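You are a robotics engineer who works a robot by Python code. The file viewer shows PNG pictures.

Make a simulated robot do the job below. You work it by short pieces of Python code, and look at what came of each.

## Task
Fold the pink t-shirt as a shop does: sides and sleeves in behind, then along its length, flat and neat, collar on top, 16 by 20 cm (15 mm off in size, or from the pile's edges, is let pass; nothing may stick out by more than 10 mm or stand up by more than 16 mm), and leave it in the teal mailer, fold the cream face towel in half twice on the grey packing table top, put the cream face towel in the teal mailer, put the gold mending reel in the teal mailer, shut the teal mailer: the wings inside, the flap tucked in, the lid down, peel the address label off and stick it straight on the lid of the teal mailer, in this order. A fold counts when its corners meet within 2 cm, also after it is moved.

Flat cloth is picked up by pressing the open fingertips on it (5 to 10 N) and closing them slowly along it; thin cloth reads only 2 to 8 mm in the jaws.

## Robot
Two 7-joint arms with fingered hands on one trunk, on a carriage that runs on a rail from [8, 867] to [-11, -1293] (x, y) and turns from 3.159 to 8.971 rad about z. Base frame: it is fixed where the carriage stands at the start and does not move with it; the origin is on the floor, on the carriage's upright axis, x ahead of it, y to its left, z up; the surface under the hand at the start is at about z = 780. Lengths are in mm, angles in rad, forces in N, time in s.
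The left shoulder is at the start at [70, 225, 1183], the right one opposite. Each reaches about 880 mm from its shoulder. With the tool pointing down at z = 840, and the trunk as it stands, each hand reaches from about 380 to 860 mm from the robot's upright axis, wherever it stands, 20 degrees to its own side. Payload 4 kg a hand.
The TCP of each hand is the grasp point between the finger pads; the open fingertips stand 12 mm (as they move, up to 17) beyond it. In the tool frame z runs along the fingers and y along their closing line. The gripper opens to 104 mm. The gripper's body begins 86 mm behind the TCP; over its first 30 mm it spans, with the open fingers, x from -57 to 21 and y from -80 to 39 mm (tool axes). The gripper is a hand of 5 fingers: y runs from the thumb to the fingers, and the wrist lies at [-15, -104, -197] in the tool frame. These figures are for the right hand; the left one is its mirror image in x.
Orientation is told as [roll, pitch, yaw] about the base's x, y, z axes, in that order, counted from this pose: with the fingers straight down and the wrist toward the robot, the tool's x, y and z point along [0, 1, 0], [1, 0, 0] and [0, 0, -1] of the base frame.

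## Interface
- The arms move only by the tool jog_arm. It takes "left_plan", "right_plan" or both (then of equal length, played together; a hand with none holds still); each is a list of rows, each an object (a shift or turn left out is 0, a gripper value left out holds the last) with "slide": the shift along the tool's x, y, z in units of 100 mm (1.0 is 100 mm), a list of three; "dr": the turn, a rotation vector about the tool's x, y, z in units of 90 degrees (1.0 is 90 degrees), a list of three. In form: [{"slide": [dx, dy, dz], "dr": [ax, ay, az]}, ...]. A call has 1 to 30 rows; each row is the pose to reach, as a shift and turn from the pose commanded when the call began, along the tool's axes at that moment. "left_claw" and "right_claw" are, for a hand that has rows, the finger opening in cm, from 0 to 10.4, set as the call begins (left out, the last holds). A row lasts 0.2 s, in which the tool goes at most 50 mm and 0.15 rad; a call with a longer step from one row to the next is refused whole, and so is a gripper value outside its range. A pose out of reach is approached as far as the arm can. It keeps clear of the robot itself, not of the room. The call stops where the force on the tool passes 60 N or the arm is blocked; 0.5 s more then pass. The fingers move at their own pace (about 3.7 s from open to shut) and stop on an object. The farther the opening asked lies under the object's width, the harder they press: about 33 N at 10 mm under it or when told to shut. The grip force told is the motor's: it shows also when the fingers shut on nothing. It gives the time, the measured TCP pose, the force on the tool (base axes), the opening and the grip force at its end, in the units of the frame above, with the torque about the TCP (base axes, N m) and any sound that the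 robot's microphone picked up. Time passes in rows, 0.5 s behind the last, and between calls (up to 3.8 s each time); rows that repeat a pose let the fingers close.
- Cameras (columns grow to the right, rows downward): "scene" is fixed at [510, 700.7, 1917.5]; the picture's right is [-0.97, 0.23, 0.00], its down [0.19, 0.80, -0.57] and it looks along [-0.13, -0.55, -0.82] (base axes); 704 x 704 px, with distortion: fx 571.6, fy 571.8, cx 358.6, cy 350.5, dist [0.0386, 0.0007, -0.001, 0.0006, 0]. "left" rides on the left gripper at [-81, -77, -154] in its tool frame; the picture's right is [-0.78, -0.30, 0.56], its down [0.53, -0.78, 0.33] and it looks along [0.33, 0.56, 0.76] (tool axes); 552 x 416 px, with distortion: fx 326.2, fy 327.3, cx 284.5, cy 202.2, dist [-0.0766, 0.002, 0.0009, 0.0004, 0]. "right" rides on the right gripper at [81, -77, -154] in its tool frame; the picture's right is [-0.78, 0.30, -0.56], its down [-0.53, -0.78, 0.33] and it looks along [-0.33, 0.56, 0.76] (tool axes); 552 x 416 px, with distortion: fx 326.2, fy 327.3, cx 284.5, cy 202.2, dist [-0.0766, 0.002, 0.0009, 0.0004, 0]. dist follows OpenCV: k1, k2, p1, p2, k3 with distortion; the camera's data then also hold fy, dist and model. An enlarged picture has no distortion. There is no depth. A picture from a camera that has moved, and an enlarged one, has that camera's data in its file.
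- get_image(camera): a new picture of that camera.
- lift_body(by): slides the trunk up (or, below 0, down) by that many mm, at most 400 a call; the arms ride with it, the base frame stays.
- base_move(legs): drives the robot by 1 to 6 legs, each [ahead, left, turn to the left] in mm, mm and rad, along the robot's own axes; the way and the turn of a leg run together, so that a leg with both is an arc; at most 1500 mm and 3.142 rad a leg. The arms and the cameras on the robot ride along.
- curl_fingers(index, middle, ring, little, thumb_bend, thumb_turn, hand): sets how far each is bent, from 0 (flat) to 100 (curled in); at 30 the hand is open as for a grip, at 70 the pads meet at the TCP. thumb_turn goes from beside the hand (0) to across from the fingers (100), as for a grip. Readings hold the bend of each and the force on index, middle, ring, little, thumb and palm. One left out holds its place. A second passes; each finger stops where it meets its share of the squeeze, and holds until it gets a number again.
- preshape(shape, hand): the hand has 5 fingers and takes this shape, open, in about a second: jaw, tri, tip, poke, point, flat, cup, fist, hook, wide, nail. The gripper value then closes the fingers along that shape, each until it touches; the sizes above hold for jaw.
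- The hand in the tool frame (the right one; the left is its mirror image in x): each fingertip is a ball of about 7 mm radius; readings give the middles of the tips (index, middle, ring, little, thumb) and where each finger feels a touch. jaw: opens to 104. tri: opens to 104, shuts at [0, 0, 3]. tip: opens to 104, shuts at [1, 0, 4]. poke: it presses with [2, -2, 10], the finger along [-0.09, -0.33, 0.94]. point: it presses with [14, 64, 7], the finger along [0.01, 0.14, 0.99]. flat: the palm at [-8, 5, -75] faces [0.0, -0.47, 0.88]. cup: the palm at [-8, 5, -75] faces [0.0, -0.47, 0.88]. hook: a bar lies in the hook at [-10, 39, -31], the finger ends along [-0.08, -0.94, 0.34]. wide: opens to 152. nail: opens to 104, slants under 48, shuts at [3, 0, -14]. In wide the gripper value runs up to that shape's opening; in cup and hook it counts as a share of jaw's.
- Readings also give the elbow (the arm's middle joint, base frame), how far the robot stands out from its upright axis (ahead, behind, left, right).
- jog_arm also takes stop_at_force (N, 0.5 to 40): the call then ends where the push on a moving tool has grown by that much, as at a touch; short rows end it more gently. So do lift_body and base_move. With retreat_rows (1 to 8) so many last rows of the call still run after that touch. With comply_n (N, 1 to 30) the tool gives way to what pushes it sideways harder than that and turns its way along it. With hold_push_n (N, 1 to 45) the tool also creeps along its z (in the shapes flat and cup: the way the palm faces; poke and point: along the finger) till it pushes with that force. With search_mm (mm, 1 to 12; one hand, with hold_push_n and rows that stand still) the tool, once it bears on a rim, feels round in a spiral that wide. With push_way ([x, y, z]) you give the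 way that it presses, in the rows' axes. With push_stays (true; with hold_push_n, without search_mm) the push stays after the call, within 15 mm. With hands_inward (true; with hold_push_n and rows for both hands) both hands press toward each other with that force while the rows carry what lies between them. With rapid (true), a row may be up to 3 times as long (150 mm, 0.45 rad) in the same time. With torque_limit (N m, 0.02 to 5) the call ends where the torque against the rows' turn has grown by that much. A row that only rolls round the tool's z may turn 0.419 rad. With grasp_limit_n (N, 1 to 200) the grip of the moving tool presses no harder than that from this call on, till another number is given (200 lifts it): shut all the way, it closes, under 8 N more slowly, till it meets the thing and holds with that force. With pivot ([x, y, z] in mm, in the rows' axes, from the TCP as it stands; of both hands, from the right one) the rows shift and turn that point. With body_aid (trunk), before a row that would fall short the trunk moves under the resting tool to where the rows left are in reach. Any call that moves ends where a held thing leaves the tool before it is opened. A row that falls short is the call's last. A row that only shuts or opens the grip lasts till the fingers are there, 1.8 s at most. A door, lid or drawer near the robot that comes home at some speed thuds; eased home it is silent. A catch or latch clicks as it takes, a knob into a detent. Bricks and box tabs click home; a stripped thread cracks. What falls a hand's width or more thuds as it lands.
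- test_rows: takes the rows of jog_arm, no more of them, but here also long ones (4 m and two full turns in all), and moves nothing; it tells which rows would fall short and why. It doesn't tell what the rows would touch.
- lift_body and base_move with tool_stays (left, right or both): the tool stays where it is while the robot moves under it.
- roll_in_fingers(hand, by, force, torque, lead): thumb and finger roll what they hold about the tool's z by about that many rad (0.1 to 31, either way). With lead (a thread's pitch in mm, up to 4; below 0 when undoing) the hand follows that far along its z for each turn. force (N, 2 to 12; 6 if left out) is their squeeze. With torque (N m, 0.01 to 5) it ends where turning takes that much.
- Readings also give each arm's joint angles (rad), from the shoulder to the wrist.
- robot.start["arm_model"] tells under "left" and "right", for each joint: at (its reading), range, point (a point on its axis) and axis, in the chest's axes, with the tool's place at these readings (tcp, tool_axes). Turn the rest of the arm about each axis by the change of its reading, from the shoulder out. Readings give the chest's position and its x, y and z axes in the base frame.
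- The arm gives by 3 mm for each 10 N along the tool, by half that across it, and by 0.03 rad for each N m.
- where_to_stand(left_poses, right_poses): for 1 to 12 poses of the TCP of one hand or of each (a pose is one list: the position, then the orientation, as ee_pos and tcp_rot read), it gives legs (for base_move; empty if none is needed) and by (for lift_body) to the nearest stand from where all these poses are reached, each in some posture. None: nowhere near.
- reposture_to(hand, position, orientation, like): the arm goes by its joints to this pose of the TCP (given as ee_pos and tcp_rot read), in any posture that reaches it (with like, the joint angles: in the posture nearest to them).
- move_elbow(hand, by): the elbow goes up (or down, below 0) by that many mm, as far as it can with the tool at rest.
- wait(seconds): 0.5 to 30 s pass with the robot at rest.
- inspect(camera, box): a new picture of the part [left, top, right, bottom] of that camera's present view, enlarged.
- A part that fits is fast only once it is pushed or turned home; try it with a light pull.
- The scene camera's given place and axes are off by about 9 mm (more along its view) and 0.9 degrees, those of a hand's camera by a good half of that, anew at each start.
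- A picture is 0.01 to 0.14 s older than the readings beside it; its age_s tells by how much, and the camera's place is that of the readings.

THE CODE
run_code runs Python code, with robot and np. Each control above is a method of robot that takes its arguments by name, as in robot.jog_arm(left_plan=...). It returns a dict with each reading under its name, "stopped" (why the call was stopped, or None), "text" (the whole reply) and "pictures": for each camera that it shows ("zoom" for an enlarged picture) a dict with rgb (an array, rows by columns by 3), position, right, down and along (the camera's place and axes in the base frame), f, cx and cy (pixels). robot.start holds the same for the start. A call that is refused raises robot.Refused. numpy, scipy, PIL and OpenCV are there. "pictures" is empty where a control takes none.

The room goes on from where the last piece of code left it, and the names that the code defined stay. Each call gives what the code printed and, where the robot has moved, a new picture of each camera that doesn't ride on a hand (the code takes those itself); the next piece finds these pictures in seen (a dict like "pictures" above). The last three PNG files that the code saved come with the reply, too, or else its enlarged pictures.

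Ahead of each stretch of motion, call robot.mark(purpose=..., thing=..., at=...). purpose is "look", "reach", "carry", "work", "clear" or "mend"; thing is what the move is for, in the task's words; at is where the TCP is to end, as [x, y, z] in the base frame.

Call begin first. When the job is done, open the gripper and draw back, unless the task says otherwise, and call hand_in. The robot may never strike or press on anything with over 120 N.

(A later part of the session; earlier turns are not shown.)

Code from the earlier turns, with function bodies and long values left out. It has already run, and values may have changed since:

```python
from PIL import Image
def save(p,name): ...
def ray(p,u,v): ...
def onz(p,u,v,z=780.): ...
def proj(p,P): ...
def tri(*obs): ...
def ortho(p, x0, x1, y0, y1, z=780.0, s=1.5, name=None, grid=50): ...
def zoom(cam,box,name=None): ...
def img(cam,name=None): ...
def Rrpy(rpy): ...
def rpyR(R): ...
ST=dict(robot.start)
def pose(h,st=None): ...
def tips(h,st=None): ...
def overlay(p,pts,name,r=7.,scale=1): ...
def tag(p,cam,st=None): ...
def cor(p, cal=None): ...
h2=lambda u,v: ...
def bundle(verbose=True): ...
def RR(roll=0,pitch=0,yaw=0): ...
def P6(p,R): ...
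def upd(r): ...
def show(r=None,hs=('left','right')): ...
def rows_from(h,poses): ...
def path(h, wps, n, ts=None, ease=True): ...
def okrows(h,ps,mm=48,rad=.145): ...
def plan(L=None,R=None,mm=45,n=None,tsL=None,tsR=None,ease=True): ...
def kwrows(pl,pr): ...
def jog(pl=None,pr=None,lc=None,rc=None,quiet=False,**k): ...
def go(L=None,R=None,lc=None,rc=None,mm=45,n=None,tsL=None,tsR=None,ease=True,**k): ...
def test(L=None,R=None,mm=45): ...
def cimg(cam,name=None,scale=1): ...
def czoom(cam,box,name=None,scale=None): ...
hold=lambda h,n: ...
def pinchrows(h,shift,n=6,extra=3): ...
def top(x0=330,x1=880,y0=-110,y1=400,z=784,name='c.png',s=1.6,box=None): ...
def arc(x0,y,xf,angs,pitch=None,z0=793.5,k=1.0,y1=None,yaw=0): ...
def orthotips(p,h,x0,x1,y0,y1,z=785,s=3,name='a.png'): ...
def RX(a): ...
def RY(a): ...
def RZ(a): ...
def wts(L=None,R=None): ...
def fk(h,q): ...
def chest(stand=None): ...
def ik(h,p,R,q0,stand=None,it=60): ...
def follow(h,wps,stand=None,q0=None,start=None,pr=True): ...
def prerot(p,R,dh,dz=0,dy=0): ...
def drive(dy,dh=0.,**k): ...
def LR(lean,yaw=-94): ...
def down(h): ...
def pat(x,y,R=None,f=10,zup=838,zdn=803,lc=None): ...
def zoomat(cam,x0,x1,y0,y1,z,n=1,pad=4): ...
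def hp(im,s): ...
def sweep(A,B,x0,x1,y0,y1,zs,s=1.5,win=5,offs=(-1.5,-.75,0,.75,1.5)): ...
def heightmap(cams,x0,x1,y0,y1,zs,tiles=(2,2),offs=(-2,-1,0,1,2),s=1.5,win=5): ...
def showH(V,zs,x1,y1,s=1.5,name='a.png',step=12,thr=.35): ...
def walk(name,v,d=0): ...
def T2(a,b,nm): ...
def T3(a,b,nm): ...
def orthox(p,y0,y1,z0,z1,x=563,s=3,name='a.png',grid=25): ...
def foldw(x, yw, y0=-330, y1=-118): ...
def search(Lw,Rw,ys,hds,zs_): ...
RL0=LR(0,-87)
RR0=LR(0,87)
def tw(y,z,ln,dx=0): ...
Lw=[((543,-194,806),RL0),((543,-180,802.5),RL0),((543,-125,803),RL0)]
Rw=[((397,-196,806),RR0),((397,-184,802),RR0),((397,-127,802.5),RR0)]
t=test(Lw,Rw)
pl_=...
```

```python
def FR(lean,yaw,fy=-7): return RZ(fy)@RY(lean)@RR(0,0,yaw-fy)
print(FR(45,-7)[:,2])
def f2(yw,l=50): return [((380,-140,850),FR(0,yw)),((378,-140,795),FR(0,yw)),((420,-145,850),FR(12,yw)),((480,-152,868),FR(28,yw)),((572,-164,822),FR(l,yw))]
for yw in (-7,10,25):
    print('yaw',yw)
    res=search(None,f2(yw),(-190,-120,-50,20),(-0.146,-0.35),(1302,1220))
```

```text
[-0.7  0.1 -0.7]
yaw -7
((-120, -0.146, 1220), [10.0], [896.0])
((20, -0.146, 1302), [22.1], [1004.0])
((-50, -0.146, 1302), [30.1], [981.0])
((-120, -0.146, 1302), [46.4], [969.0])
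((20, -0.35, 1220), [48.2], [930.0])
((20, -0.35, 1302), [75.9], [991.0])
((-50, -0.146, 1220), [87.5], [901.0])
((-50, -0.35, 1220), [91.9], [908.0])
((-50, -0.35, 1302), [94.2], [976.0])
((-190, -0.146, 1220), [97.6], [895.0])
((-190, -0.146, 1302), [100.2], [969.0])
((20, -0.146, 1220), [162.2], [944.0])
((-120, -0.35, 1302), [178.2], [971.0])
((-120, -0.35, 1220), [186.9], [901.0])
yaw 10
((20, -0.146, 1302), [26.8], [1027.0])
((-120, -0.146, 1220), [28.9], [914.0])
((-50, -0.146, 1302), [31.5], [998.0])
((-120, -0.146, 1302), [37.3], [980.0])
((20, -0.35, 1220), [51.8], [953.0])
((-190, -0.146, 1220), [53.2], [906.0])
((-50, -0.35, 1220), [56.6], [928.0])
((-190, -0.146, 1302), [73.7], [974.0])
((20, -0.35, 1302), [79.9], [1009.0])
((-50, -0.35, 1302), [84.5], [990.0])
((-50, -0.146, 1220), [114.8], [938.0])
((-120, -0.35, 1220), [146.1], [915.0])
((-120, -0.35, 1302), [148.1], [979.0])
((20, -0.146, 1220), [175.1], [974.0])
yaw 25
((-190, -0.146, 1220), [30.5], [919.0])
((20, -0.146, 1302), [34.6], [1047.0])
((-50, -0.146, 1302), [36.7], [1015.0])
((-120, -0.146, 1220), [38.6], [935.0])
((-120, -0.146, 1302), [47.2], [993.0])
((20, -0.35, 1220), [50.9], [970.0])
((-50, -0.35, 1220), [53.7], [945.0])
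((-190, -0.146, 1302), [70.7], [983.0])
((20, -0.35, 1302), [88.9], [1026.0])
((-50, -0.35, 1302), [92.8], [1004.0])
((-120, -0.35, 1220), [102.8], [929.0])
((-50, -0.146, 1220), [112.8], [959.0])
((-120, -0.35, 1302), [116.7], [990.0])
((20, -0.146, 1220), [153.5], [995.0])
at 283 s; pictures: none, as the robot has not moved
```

```python
o=follow('right',f2(10),None)
o=follow('right',f2(45),None)
o=follow('left',f2(-10),None)
o=follow('left',f2(-45),None)
w=wts(None,f2(-7)); w=wts(None,f2(25)); w=wts(f2(-7),None); w=wts(f2(-35),None)
```

```text
right [ 380 -140  850] err 0.0 q [0.28, 0.08, -1.18, 1.83, -0.2, -1.44, 0.89] elb [ 133. -449.  977.] wr [ 280. -173. 1047.]
right [ 378 -140  795] err 0.0 q [0.25, 0.1, -1.21, 1.69, -0.24, -1.29, 0.95] elb [ 121. -452.  974.] wr [ 278. -173.  992.]
right [ 420 -145  850] err 0.0 q [0.41, 0.02, -1.05, 1.67, 0.1, -1.49, 0.78] elb [ 178. -436.  994.] wr [ 363. -183. 1063.]
right [ 480 -152  868] err 0.0 q [0.64, -0.08, -0.9, 1.32, 0.46, -1.56, 0.64] elb [ 249. -411. 1038.] wr [ 483. -198. 1087.]
right [ 572 -164  822] err 66.4 q [0.97, -0.28, -0.84, 0.4, 0.79, -1.41, 0.3] elb [ 320. -357. 1130.] wr [ 603. -239. 1036.]
right [ 380 -140  850] err 0.0 q [0.48, 0.25, -1.25, 1.85, 0.29, -1.15, 0.41] elb [ 181. -512. 1008.] wr [ 317. -224. 1047.]
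right [ 378 -140  795] err 0.0 q [0.43, 0.24, -1.28, 1.71, 0.24, -1.0, 0.4] elb [ 166. -509. 1000.] wr [ 315. -224.  992.]
right [ 420 -145  850] err 0.0 q [0.61, 0.2, -1.18, 1.64, 0.65, -1.15, 0.3] elb [ 224. -503. 1031.] wr [ 399. -235. 1054.]
right [ 480 -152  868] err 0.0 q [0.79, 0.07, -1.08, 1.22, 1.06, -1.26, 0.07] elb [ 279. -466. 1069.] wr [ 515. -248. 1067.]
right [ 572 -164  822] err 86.4 q [0.98, -0.21, -1.0, 0.35, 1.34, -1.38, -0.34] elb [ 322. -378. 1127.] wr [ 603. -278. 1009.]
left [ 380 -140  850] err 66.1 q [-0.13, 0.42, -0.68, 2.11, -0.21, -1.36, 0.78] elb [ 95. 150. 987.] wr [ 287. -105. 1020.]
left [ 378 -140  795] err 0.0 q [-0.16, 0.41, -0.7, 2.04, -0.26, -1.19, 0.84] elb [ 85. 149. 987.] wr [ 278. -107.  992.]
left [ 420 -145  850] err 0.0 q [0.09, 0.35, -0.61, 2.04, 0.08, -1.55, 0.67] elb [161. 117. 981.] wr [ 363. -117. 1064.]
left [ 480 -152  868] err 0.0 q [0.4, 0.25, -0.55, 1.71, 0.37, -1.76, 0.57] elb [ 254.   73. 1002.] wr [ 484. -132. 1091.]
left [ 572 -164  822] err 0.0 q [0.9, 0.01, -0.59, 0.56, 0.56, -1.59, 0.27] elb [ 373.  -29. 1104.] wr [ 658. -154. 1028.]
left [ 380 -140  850] err 50.7 q [0.03, 0.69, -0.75, 2.11, 0.32, -1.06, 0.33] elb [ 155.  222. 1032.] wr [ 325.  -50. 1029.]
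left [ 378 -140  795] err 0.0 q [-0.0, 0.66, -0.78, 2.02, 0.26, -0.9, 0.31] elb [ 143.  213. 1024.] wr [315. -56. 992.]
left [ 420 -145  850] err 0.0 q [0.27, 0.64, -0.76, 1.98, 0.65, -1.2, 0.26] elb [ 216.  197. 1034.] wr [ 399.  -66. 1058.]
left [ 480 -152  868] err 0.0 q [0.55, 0.51, -0.76, 1.62, 0.99, -1.42, 0.14] elb [ 292.  147. 1050.] wr [ 517.  -80. 1077.]
left [ 572 -164  822] err 8.1 q [1.09, -0.04, -0.82, 0.05, 1.2, -1.43, -0.51] elb [ 400.  -51. 1158.] wr [ 680. -103. 1009.]
legs: [[-3.9, 29.9, 0.0], [0.0, 0.0, 0.524]] by: -200.0
legs: [[0.0, 0.0, 0.524]] by: -100.0
legs: [[0.0, 0.0, -0.524]] by: 0.0
legs: [[0.0, 0.0, -0.524]] by: 0.0
at 283 s; pictures: scene
```

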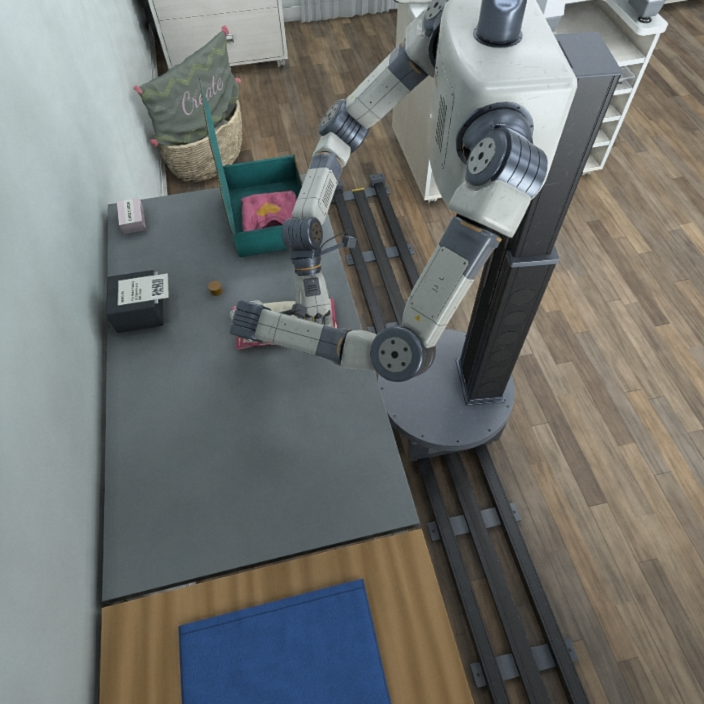

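```python
robot.mark(purpose='reach',thing='cream face towel',at=[378,-140,800])
Lw=[((542,-122,828),RL0),((530,-120,852),LR(0,-70)),((470,-125,870),LR(0,-35))]
Rw=[((396,-130,830),RR0),((400,-260,905),LR(0,85)),((410,-340,945),LR(0,80))]
t=test(Lw,Rw)
if 'every row' in t['text']:
    go(Lw,Rw,lc=38,rc=40,n=13,tsL=[.17,.55,1],tsR=[.17,.6,1])
    pr=cimg('right','a.png',2); pl_=cimg('left','b.png',2)
    top(320,680,-300,-40,790,'c.png',2.4);
```

```text
9 every row is in reach
left fingertips at the last pose, as now bent (base frame): [[474.0, -136.0, 866.0], [484.0, -122.0, 866.0], [494.0, -108.0, 870.0], [504.0, -97.0, 882.0], [463.0, -120.0, 867.0]]
right fingertips at the last pose, as now bent (base frame): [[405.0, -331.0, 940.0], [422.0, -334.0, 940.0], [439.0, -337.0, 944.0], [454.0, -337.0, 957.0], [408.0, -350.0, 941.0]]
left [ 469.3 -125.8  870.5] [  0.2  -0.1 -34.9] F [-0.1, 0.3, 0.1] open 36.1 grip 0.1 ff [0.1, 0.0, 0.0, 0.0, 0.0, 0.0] elbow [202.0, 202.0, 1032.0]
right [ 409.8 -341.1  944.9] [-0.2 -0.2 79.9] F [-0.3, -0.1, 0.1] open 39.6 grip 0.0 ff [0.1, 0.1, 0.0, 0.1, 0.1, 0.0] elbow [188.0, -682.0, 1142.0]
at 286 s; pictures: scene, a.png, b.png, c.png
```

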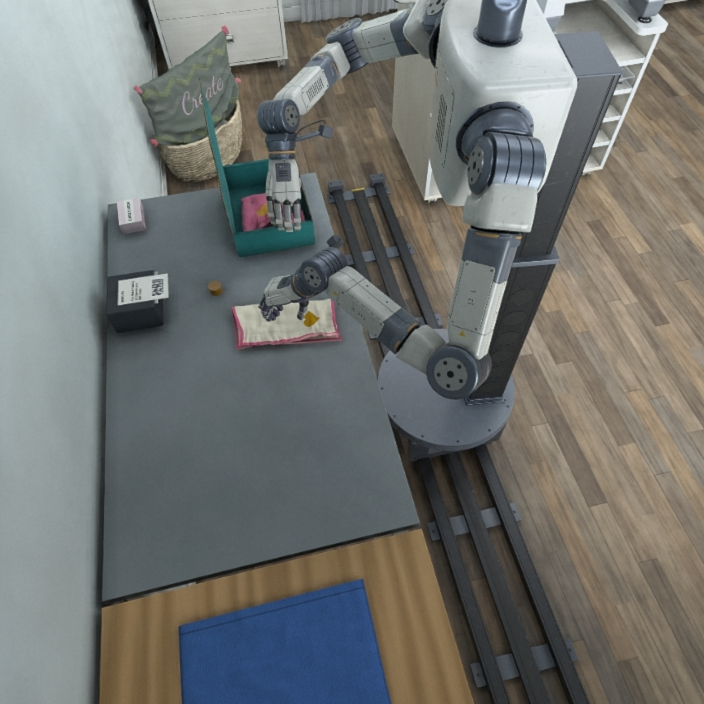

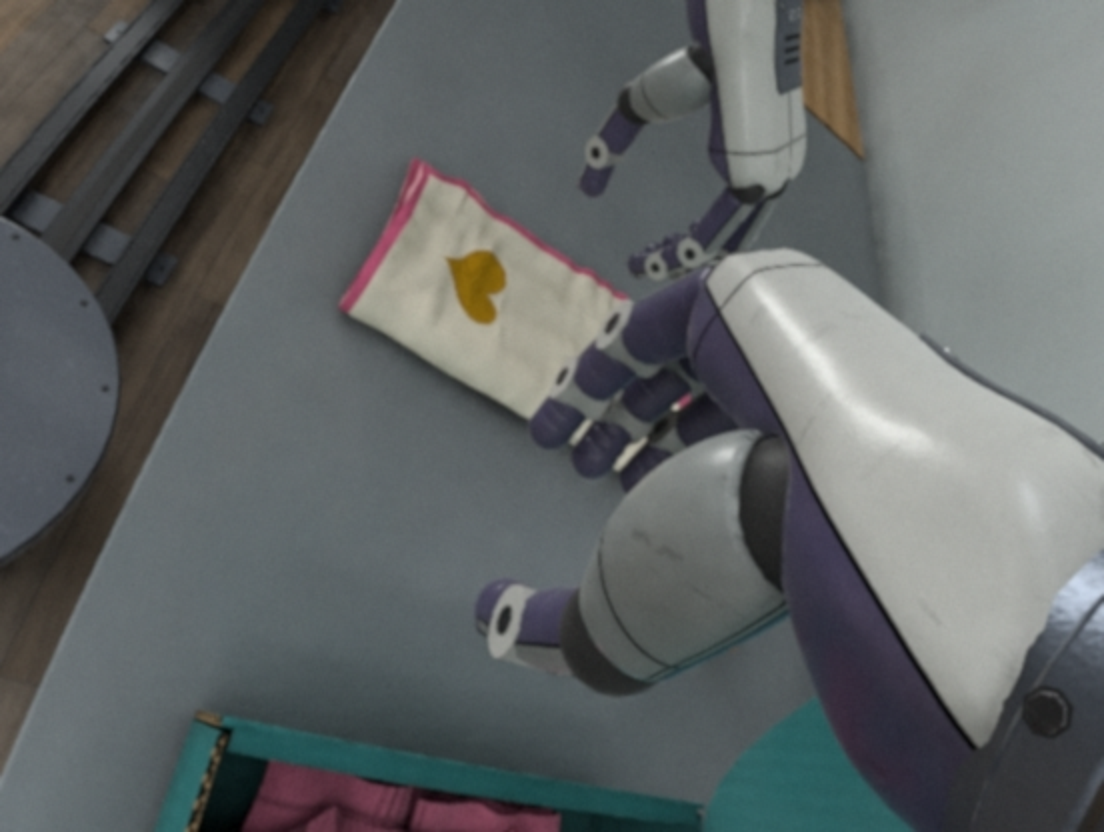

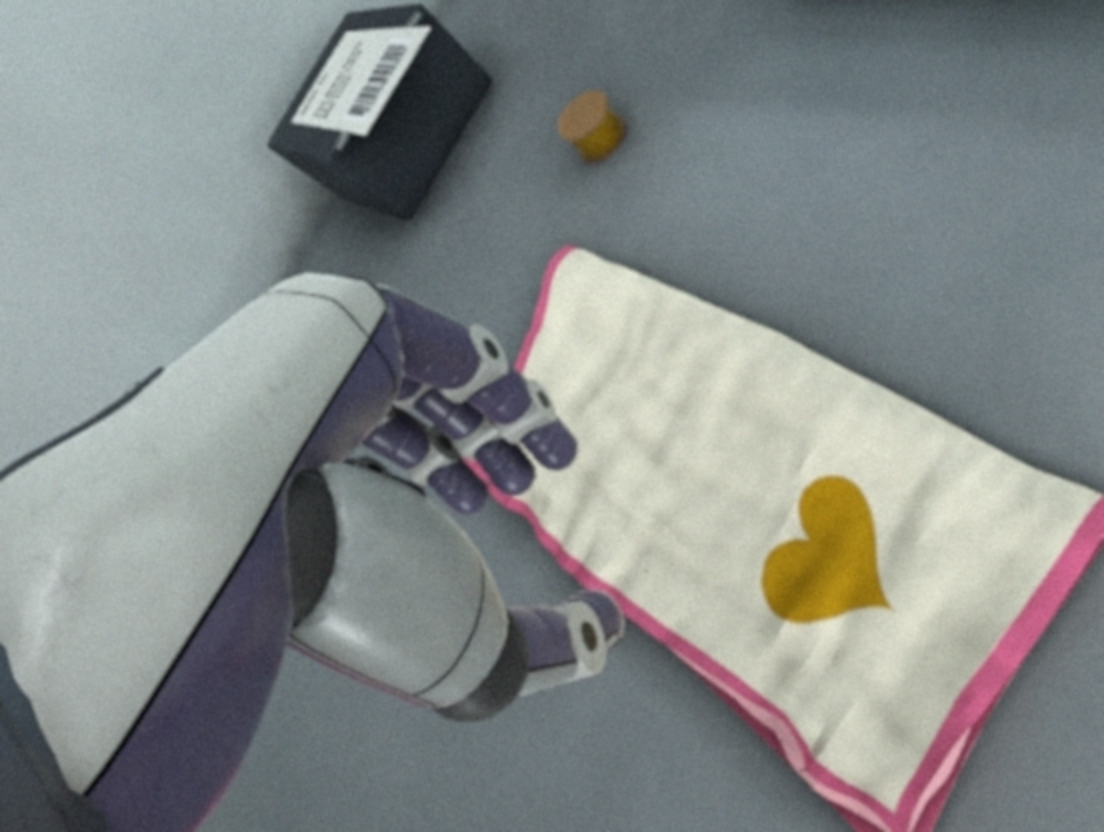

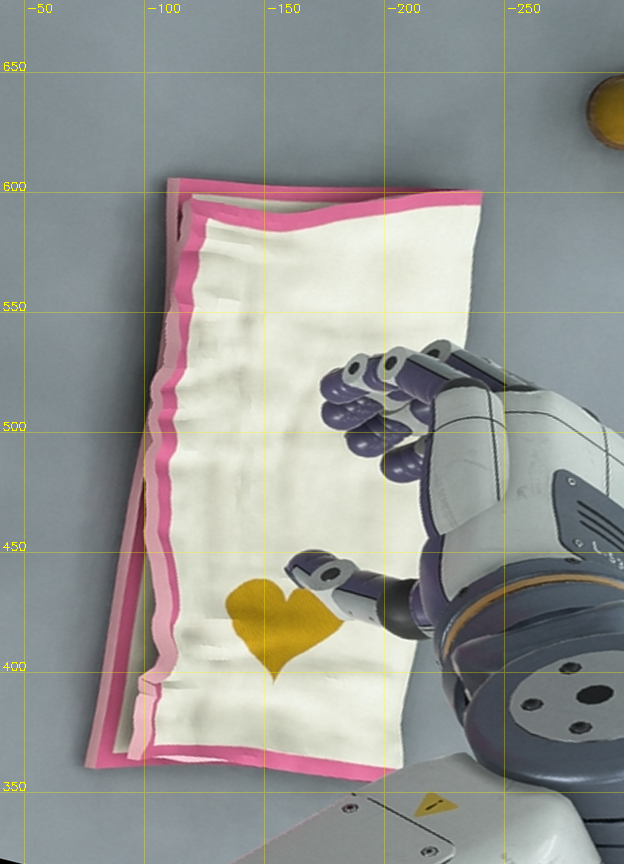

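```python
zs1=zoomat('scene',340,420,-215,-70,790,n=1); Image.fromarray(zs1['rgb']).save('a.png')
zr=czoom('right',[160,60,280,170],'b.png')
zl=czoom('left',[350,240,552,416],'c.png')
```

```text
at 286 s; pictures: a.png, b.png, c.png
```

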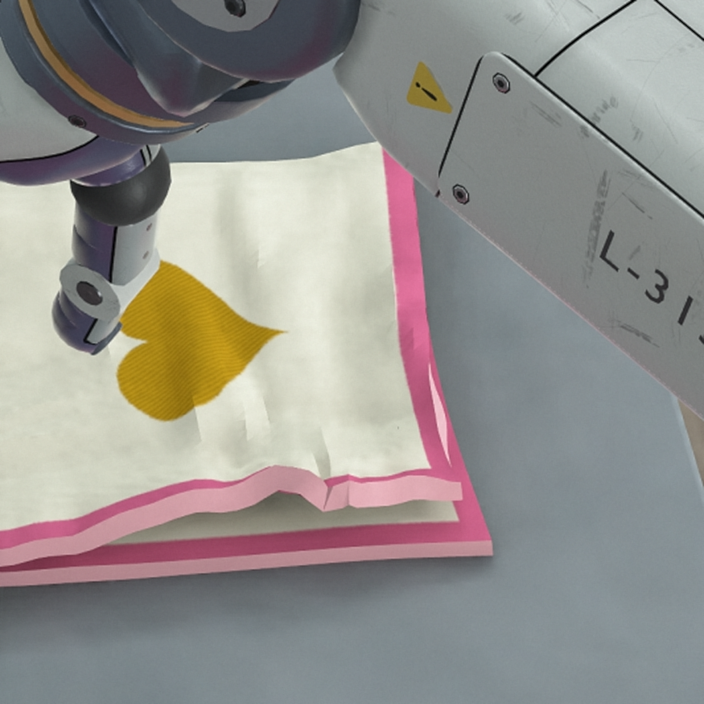

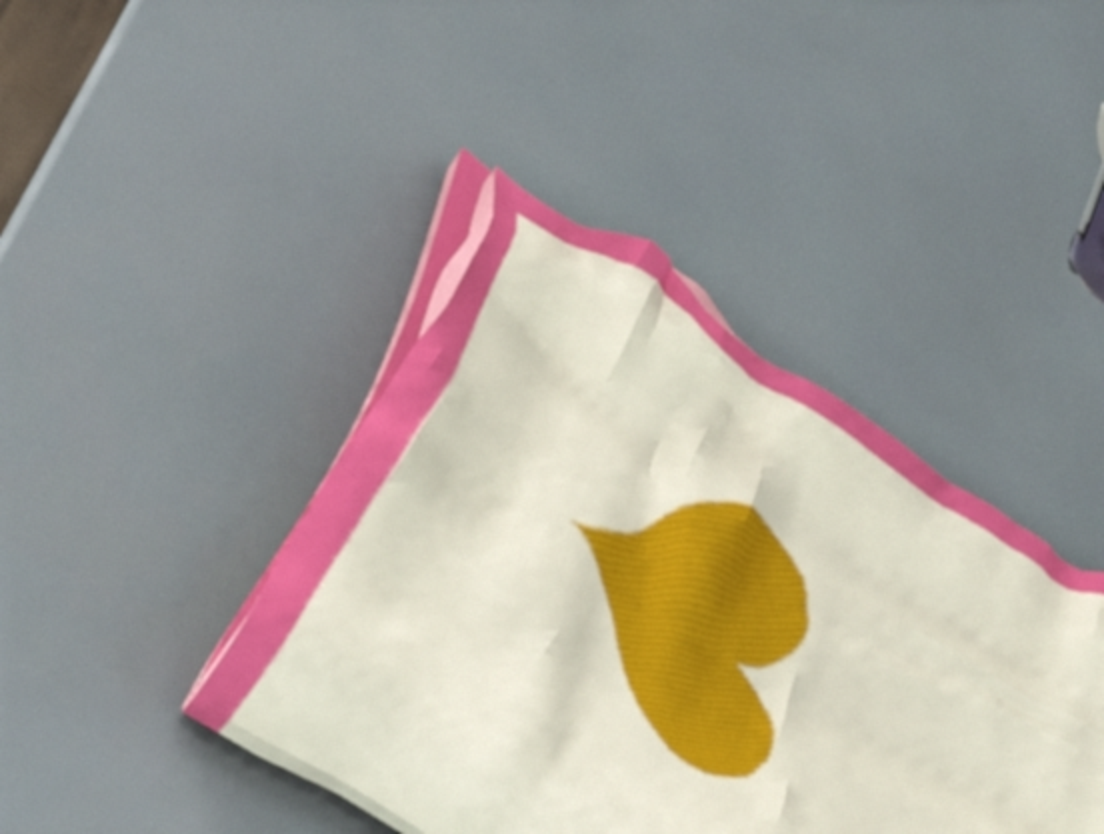

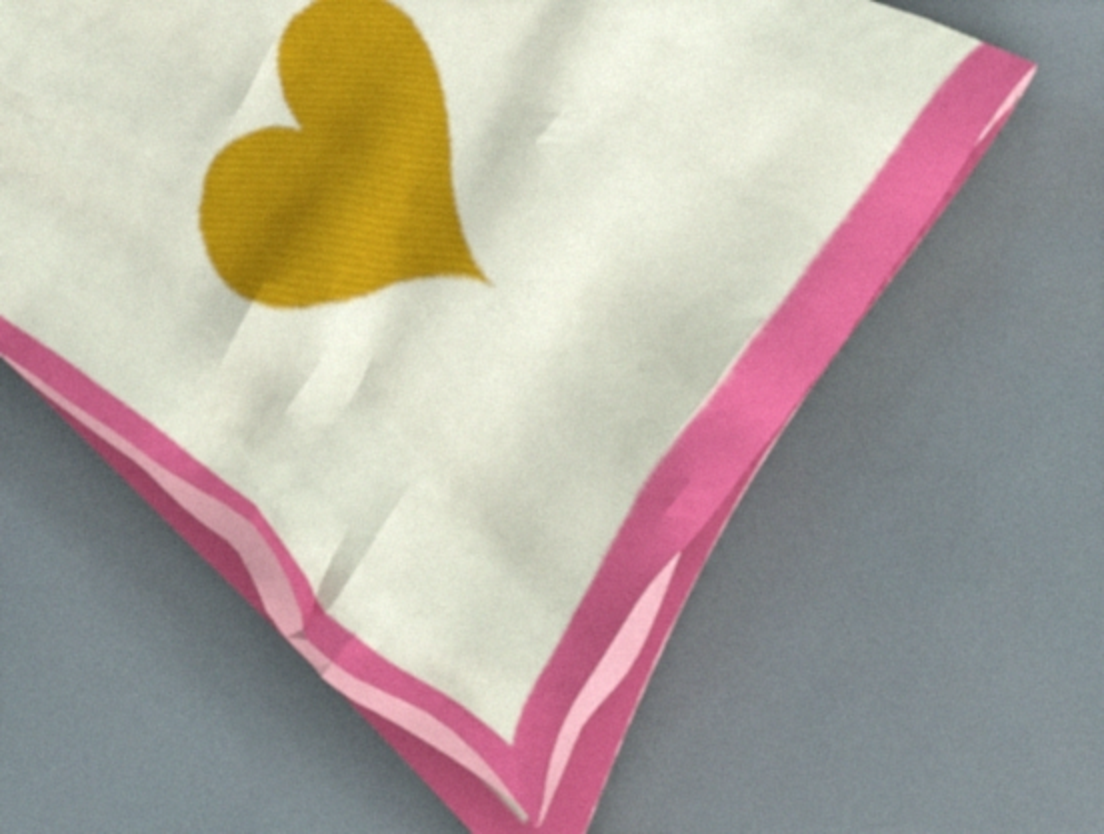

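```python
print('top corner',tri((zs1,461,482),(cor(zr),*h2(498,168)),(cor(zl),*h2(533,824))))
print('bottom corner',tri((zs1,492,541),(cor(zr),*h2(463,150))))
print('heart tip',tri((zs1,288,332),(cor(zr),*h2(573,521)),(cor(zl),*h2(493,287))))
print('fold end',tri((cor(zr),*h2(184,708)),(cor(zl),*h2(1035,66))))
print('kink',tri((zs1,278,466),(cor(zl),*h2(255,510))))
for u,v in [(940,222),(820,372),(680,600)]: print(onz(cor(zl),*h2(u,v),788))
```

```text
top corner (array([364.8, -92.6, 796.4]), [1.2, 1.2, 1.6])
bottom corner (array([359.5, -82.7, 784.6]), [0.7, 0.7])
heart tip (array([ 395.7, -149.8,  793.4]), [1.0, 1.0, 1.4])
fold end (array([ 353.3, -207.8,  781.7]), [0.2, 0.2])
kink (array([ 407.5, -104.2,  803.5]), [1.0, 1.0])
[ 355.4 -182.9  788. ]
[ 359.6 -158.7  788. ]
[ 362.3 -124.   788. ]
at 286 s; pictures: none, as the robot has not moved
```

```python
Rp2=FR(0,-7)
Lw=[((410,-138,835),FR(0,-15)),((388,-143,815),Rp2),((388,-143,803),Rp2)]
t=test(Lw+[((420,-147,845),FR(10,-7)),((480,-154,868),FR(28,-7)),((560,-164,828),FR(52,-7))])
if 'every row' in t['text']:
    go(Lw,lc=32,n=9)
    print(tips('left'))
    jog(hold('left',6),hold_push_n=7)
    jog(hold('left',8),lc=0,hold_push_n=7.5,grasp_limit_n=13)
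    print(ST['left_fingertips'])
    zr=czoom('right',[150,50,330,200],'a.png'); zl=czoom('left',[200,130,500,416],'b.png')
    top(320,680,-300,-40,788,'c.png',2.4);
```

```text
13 every row is in reach
left fingertips at the last pose, as now bent (base frame): [[573.0, -172.0, 804.0], [575.0, -155.0, 804.0], [581.0, -138.0, 806.0], [593.0, -126.0, 812.0], [542.0, -162.0, 846.0]]
left [ 388.3 -141.9  802.2] [ 0.   0.3 -7.4] F [-0.1, 0.2, 0.1] open 32.9 grip 0.1 ff [0.0, 0.1, 0.1, 0.0, 0.0, 0.0] elbow [100.0, 146.0, 986.0]
[[ 410.6 -151.2  798.4]
 [ 412.1 -133.9  797.8]
 [ 416.4 -117.6  802.8]
 [ 419.6 -103.3  813.8]
 [ 364.1 -139.1  799.3]]
left [ 389.  -141.9  796.1] [ 0.  -0.2 -7.3] F [-1.4, 1.0, 6.7] open 31.9 grip 0.1 ff [0.0, 0.0, 0.0, 0.0, 0.1, 0.0] elbow [98.0, 145.0, 986.0]
left [ 389.4 -142.7  796.4] [-0.1 -0.2 -7.4] F [0.7, 0.9, 8.3] open 0.2 grip 13.6 ff [0.1, 0.2, 0.1, 0.1, 0.0, 0.0] elbow [98.0, 144.0, 985.0]
[[-7.1, 4.9, 4.1], [10.9, 6.0, 3.9], [28.0, -0.5, 0.7], [42.5, 1.5, -13.1], [-0.7, -12.2, 2.8]]
at 293 s; pictures: scene, a.png, b.png, c.png
```

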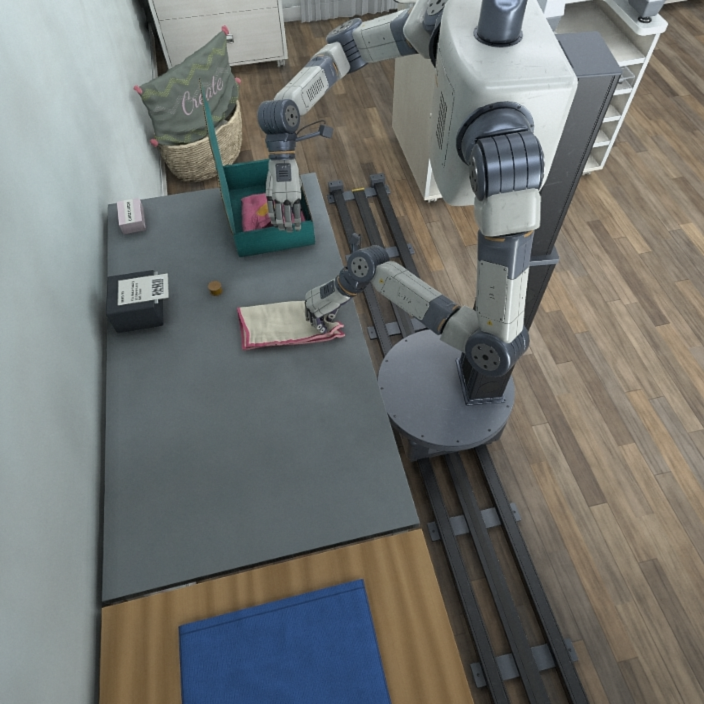

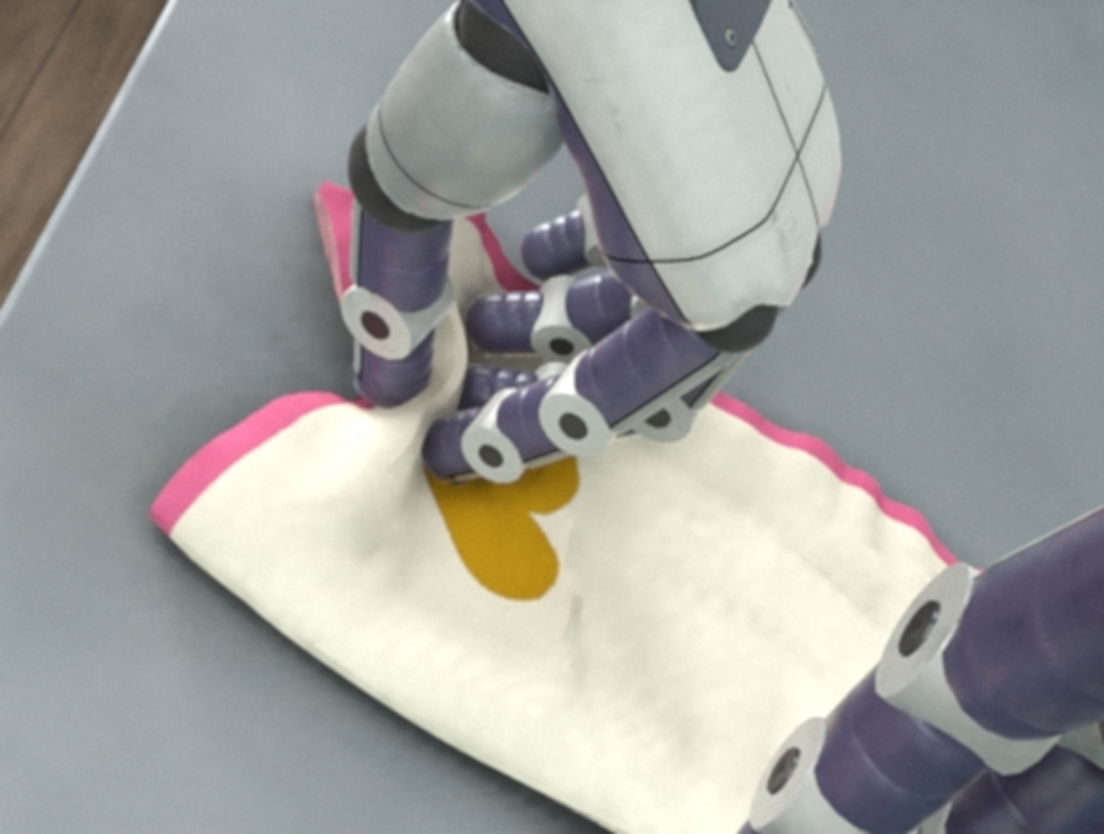

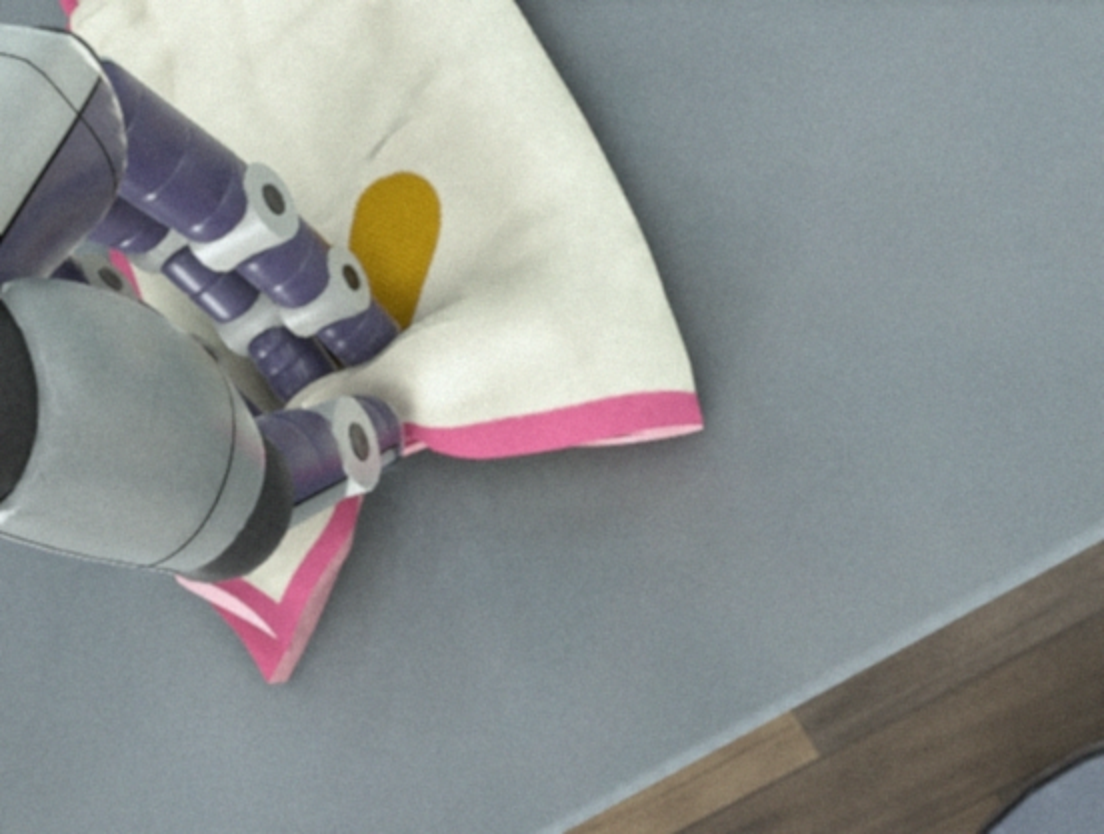

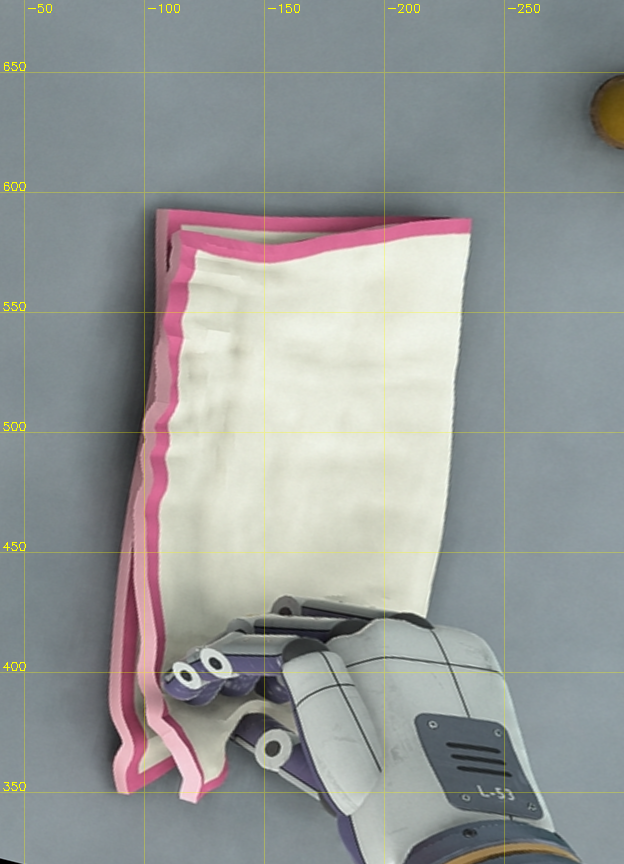

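```python
robot.mark(purpose='work',thing='cream face towel',at=[558,-162,830])
go([((398,-143,818),FR(3,-7)),((430,-147,852),FR(14,-7)),((480,-153,868),FR(29,-7))],n=11)
print(ST['left_fingertips'])
zr=czoom('right',[150,20,370,220],'a.png'); zl=cimg('left','b.png',2)
zs1=zoomat('scene',380,620,-240,-80,820,n=1); Image.fromarray(zs1['rgb']).save('c.png')
```

```text
left [ 479.1 -152.3  864.2] [ 0.2 29.2 -6.8] F [0.1, -0.8, 0.4] open 0.0 grip 13.2 ff [0.0, 0.1, 0.0, 0.1, 0.0, 0.1] elbow [250.0, 59.0, 999.0]
[[-6.9, 3.9, 4.0], [10.5, 5.0, 3.9], [28.0, -0.5, 0.7], [42.5, 1.5, -13.1], [1.0, -11.6, 3.1]]
at 296 s; pictures: scene, a.png, b.png, c.png
```

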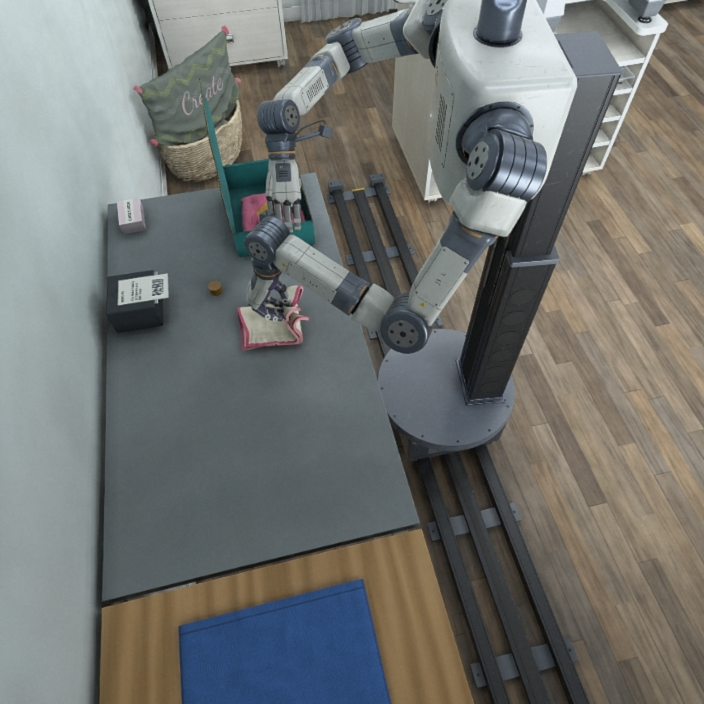

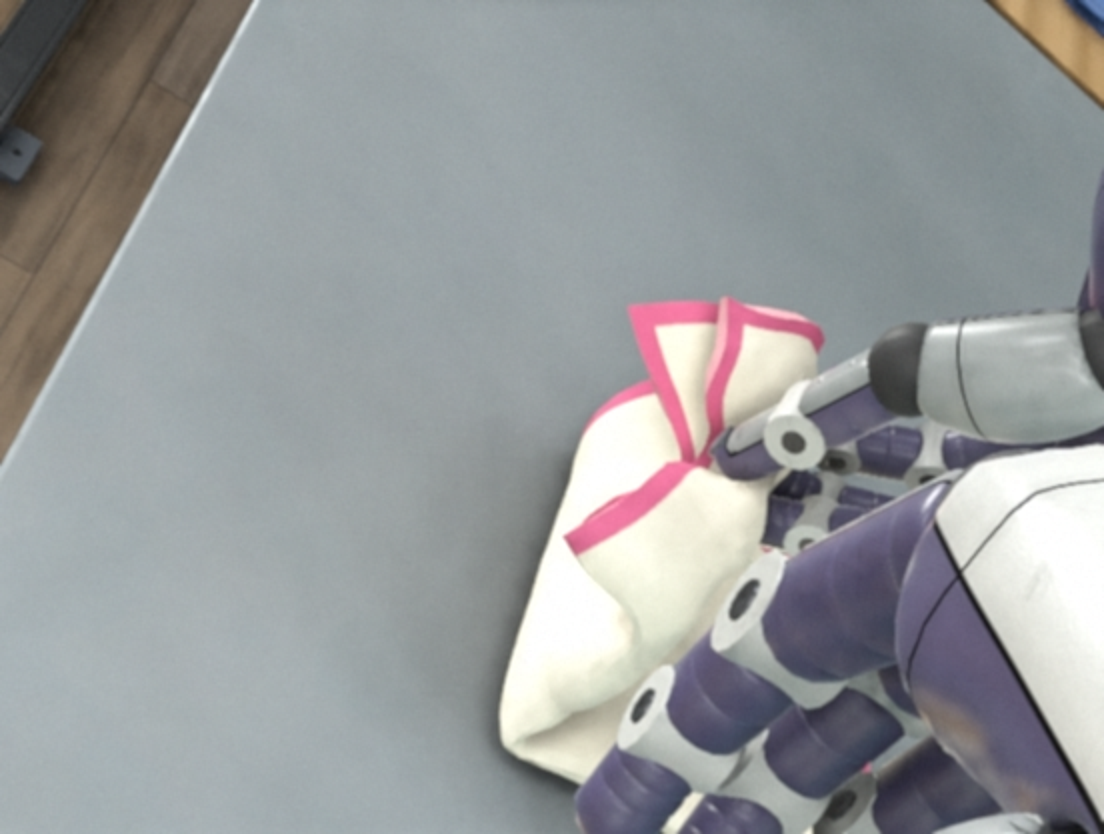

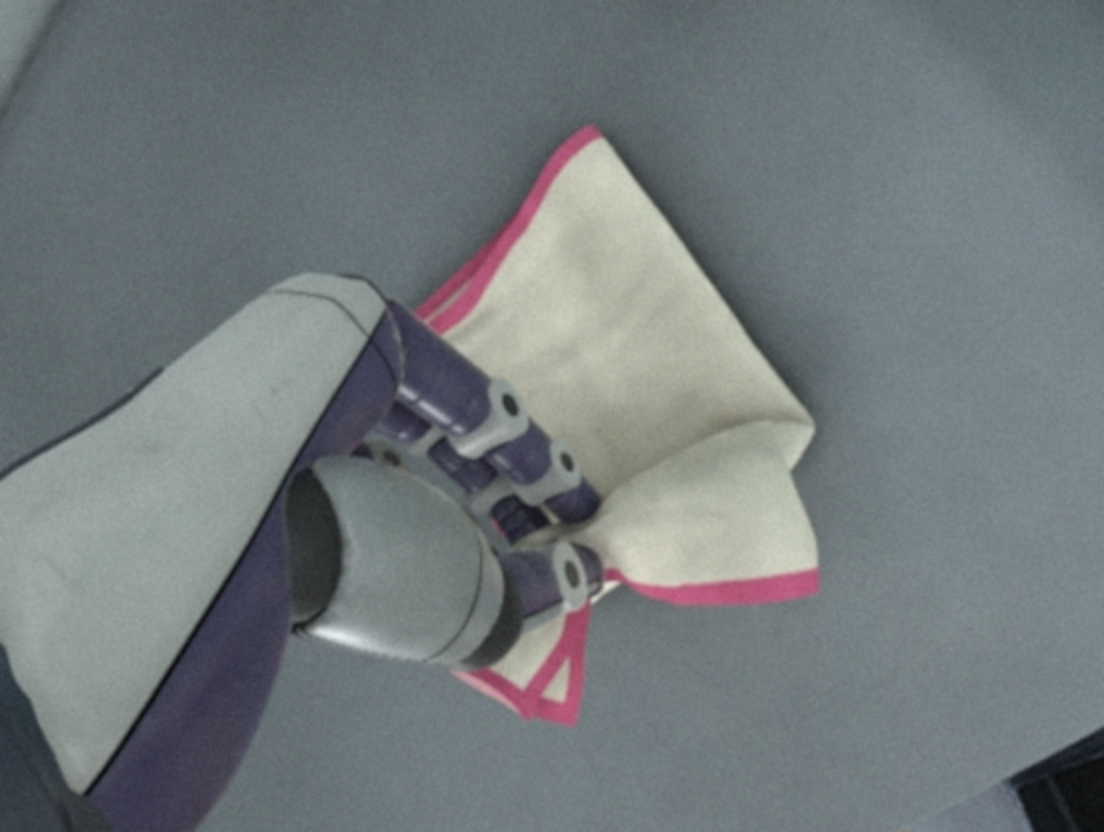

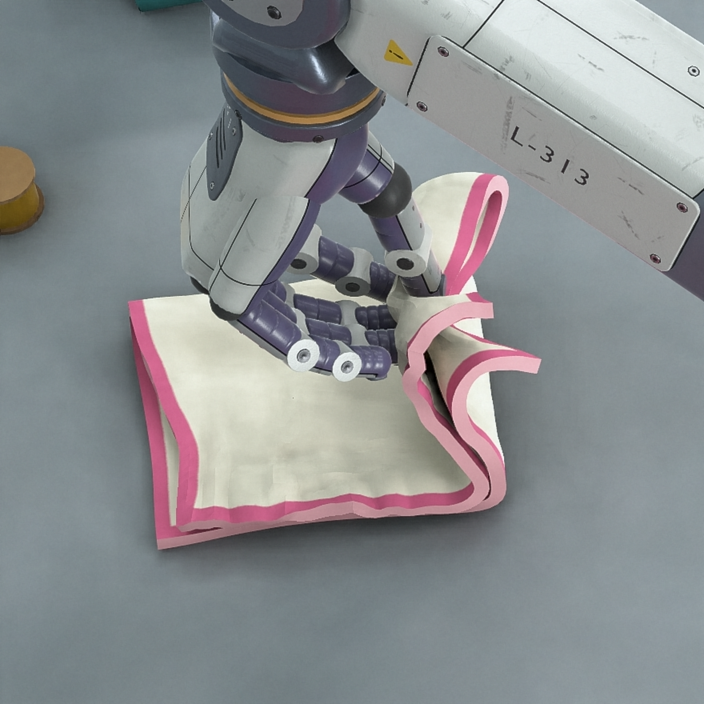

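```python
Lw=[((525,-158,853),FR(44,-7)),((556,-161,829),FR(57,-7))]
t=test(Lw)
if 'every row' in t['text']:
    go(Lw,n=9)
    zr=czoom('right',[180,60,400,260],'a.png'); zl=cimg('left','b.png',2)
    zs1=zoomat('scene',430,620,-240,-80,810,n=1); Image.fromarray(zs1['rgb']).save('c.png')
```

```text
5 every row is in reach
left fingertips at the last pose, as now bent (base frame): [[554.0, -168.0, 823.0], [557.0, -150.0, 822.0], [559.0, -133.0, 828.0], [573.0, -120.0, 833.0], [547.0, -159.0, 837.0]]
left [ 556.1 -162.   828.7] [ 0.2 57.2 -6.9] F [0.6, -1.5, 0.4] open 0.0 grip 13.0 ff [0.1, 0.0, 0.1, 0.1, 0.0, 0.1] elbow [386.0, -47.0, 1129.0]
at 298 s; pictures: scene, a.png, b.png, c.png
```

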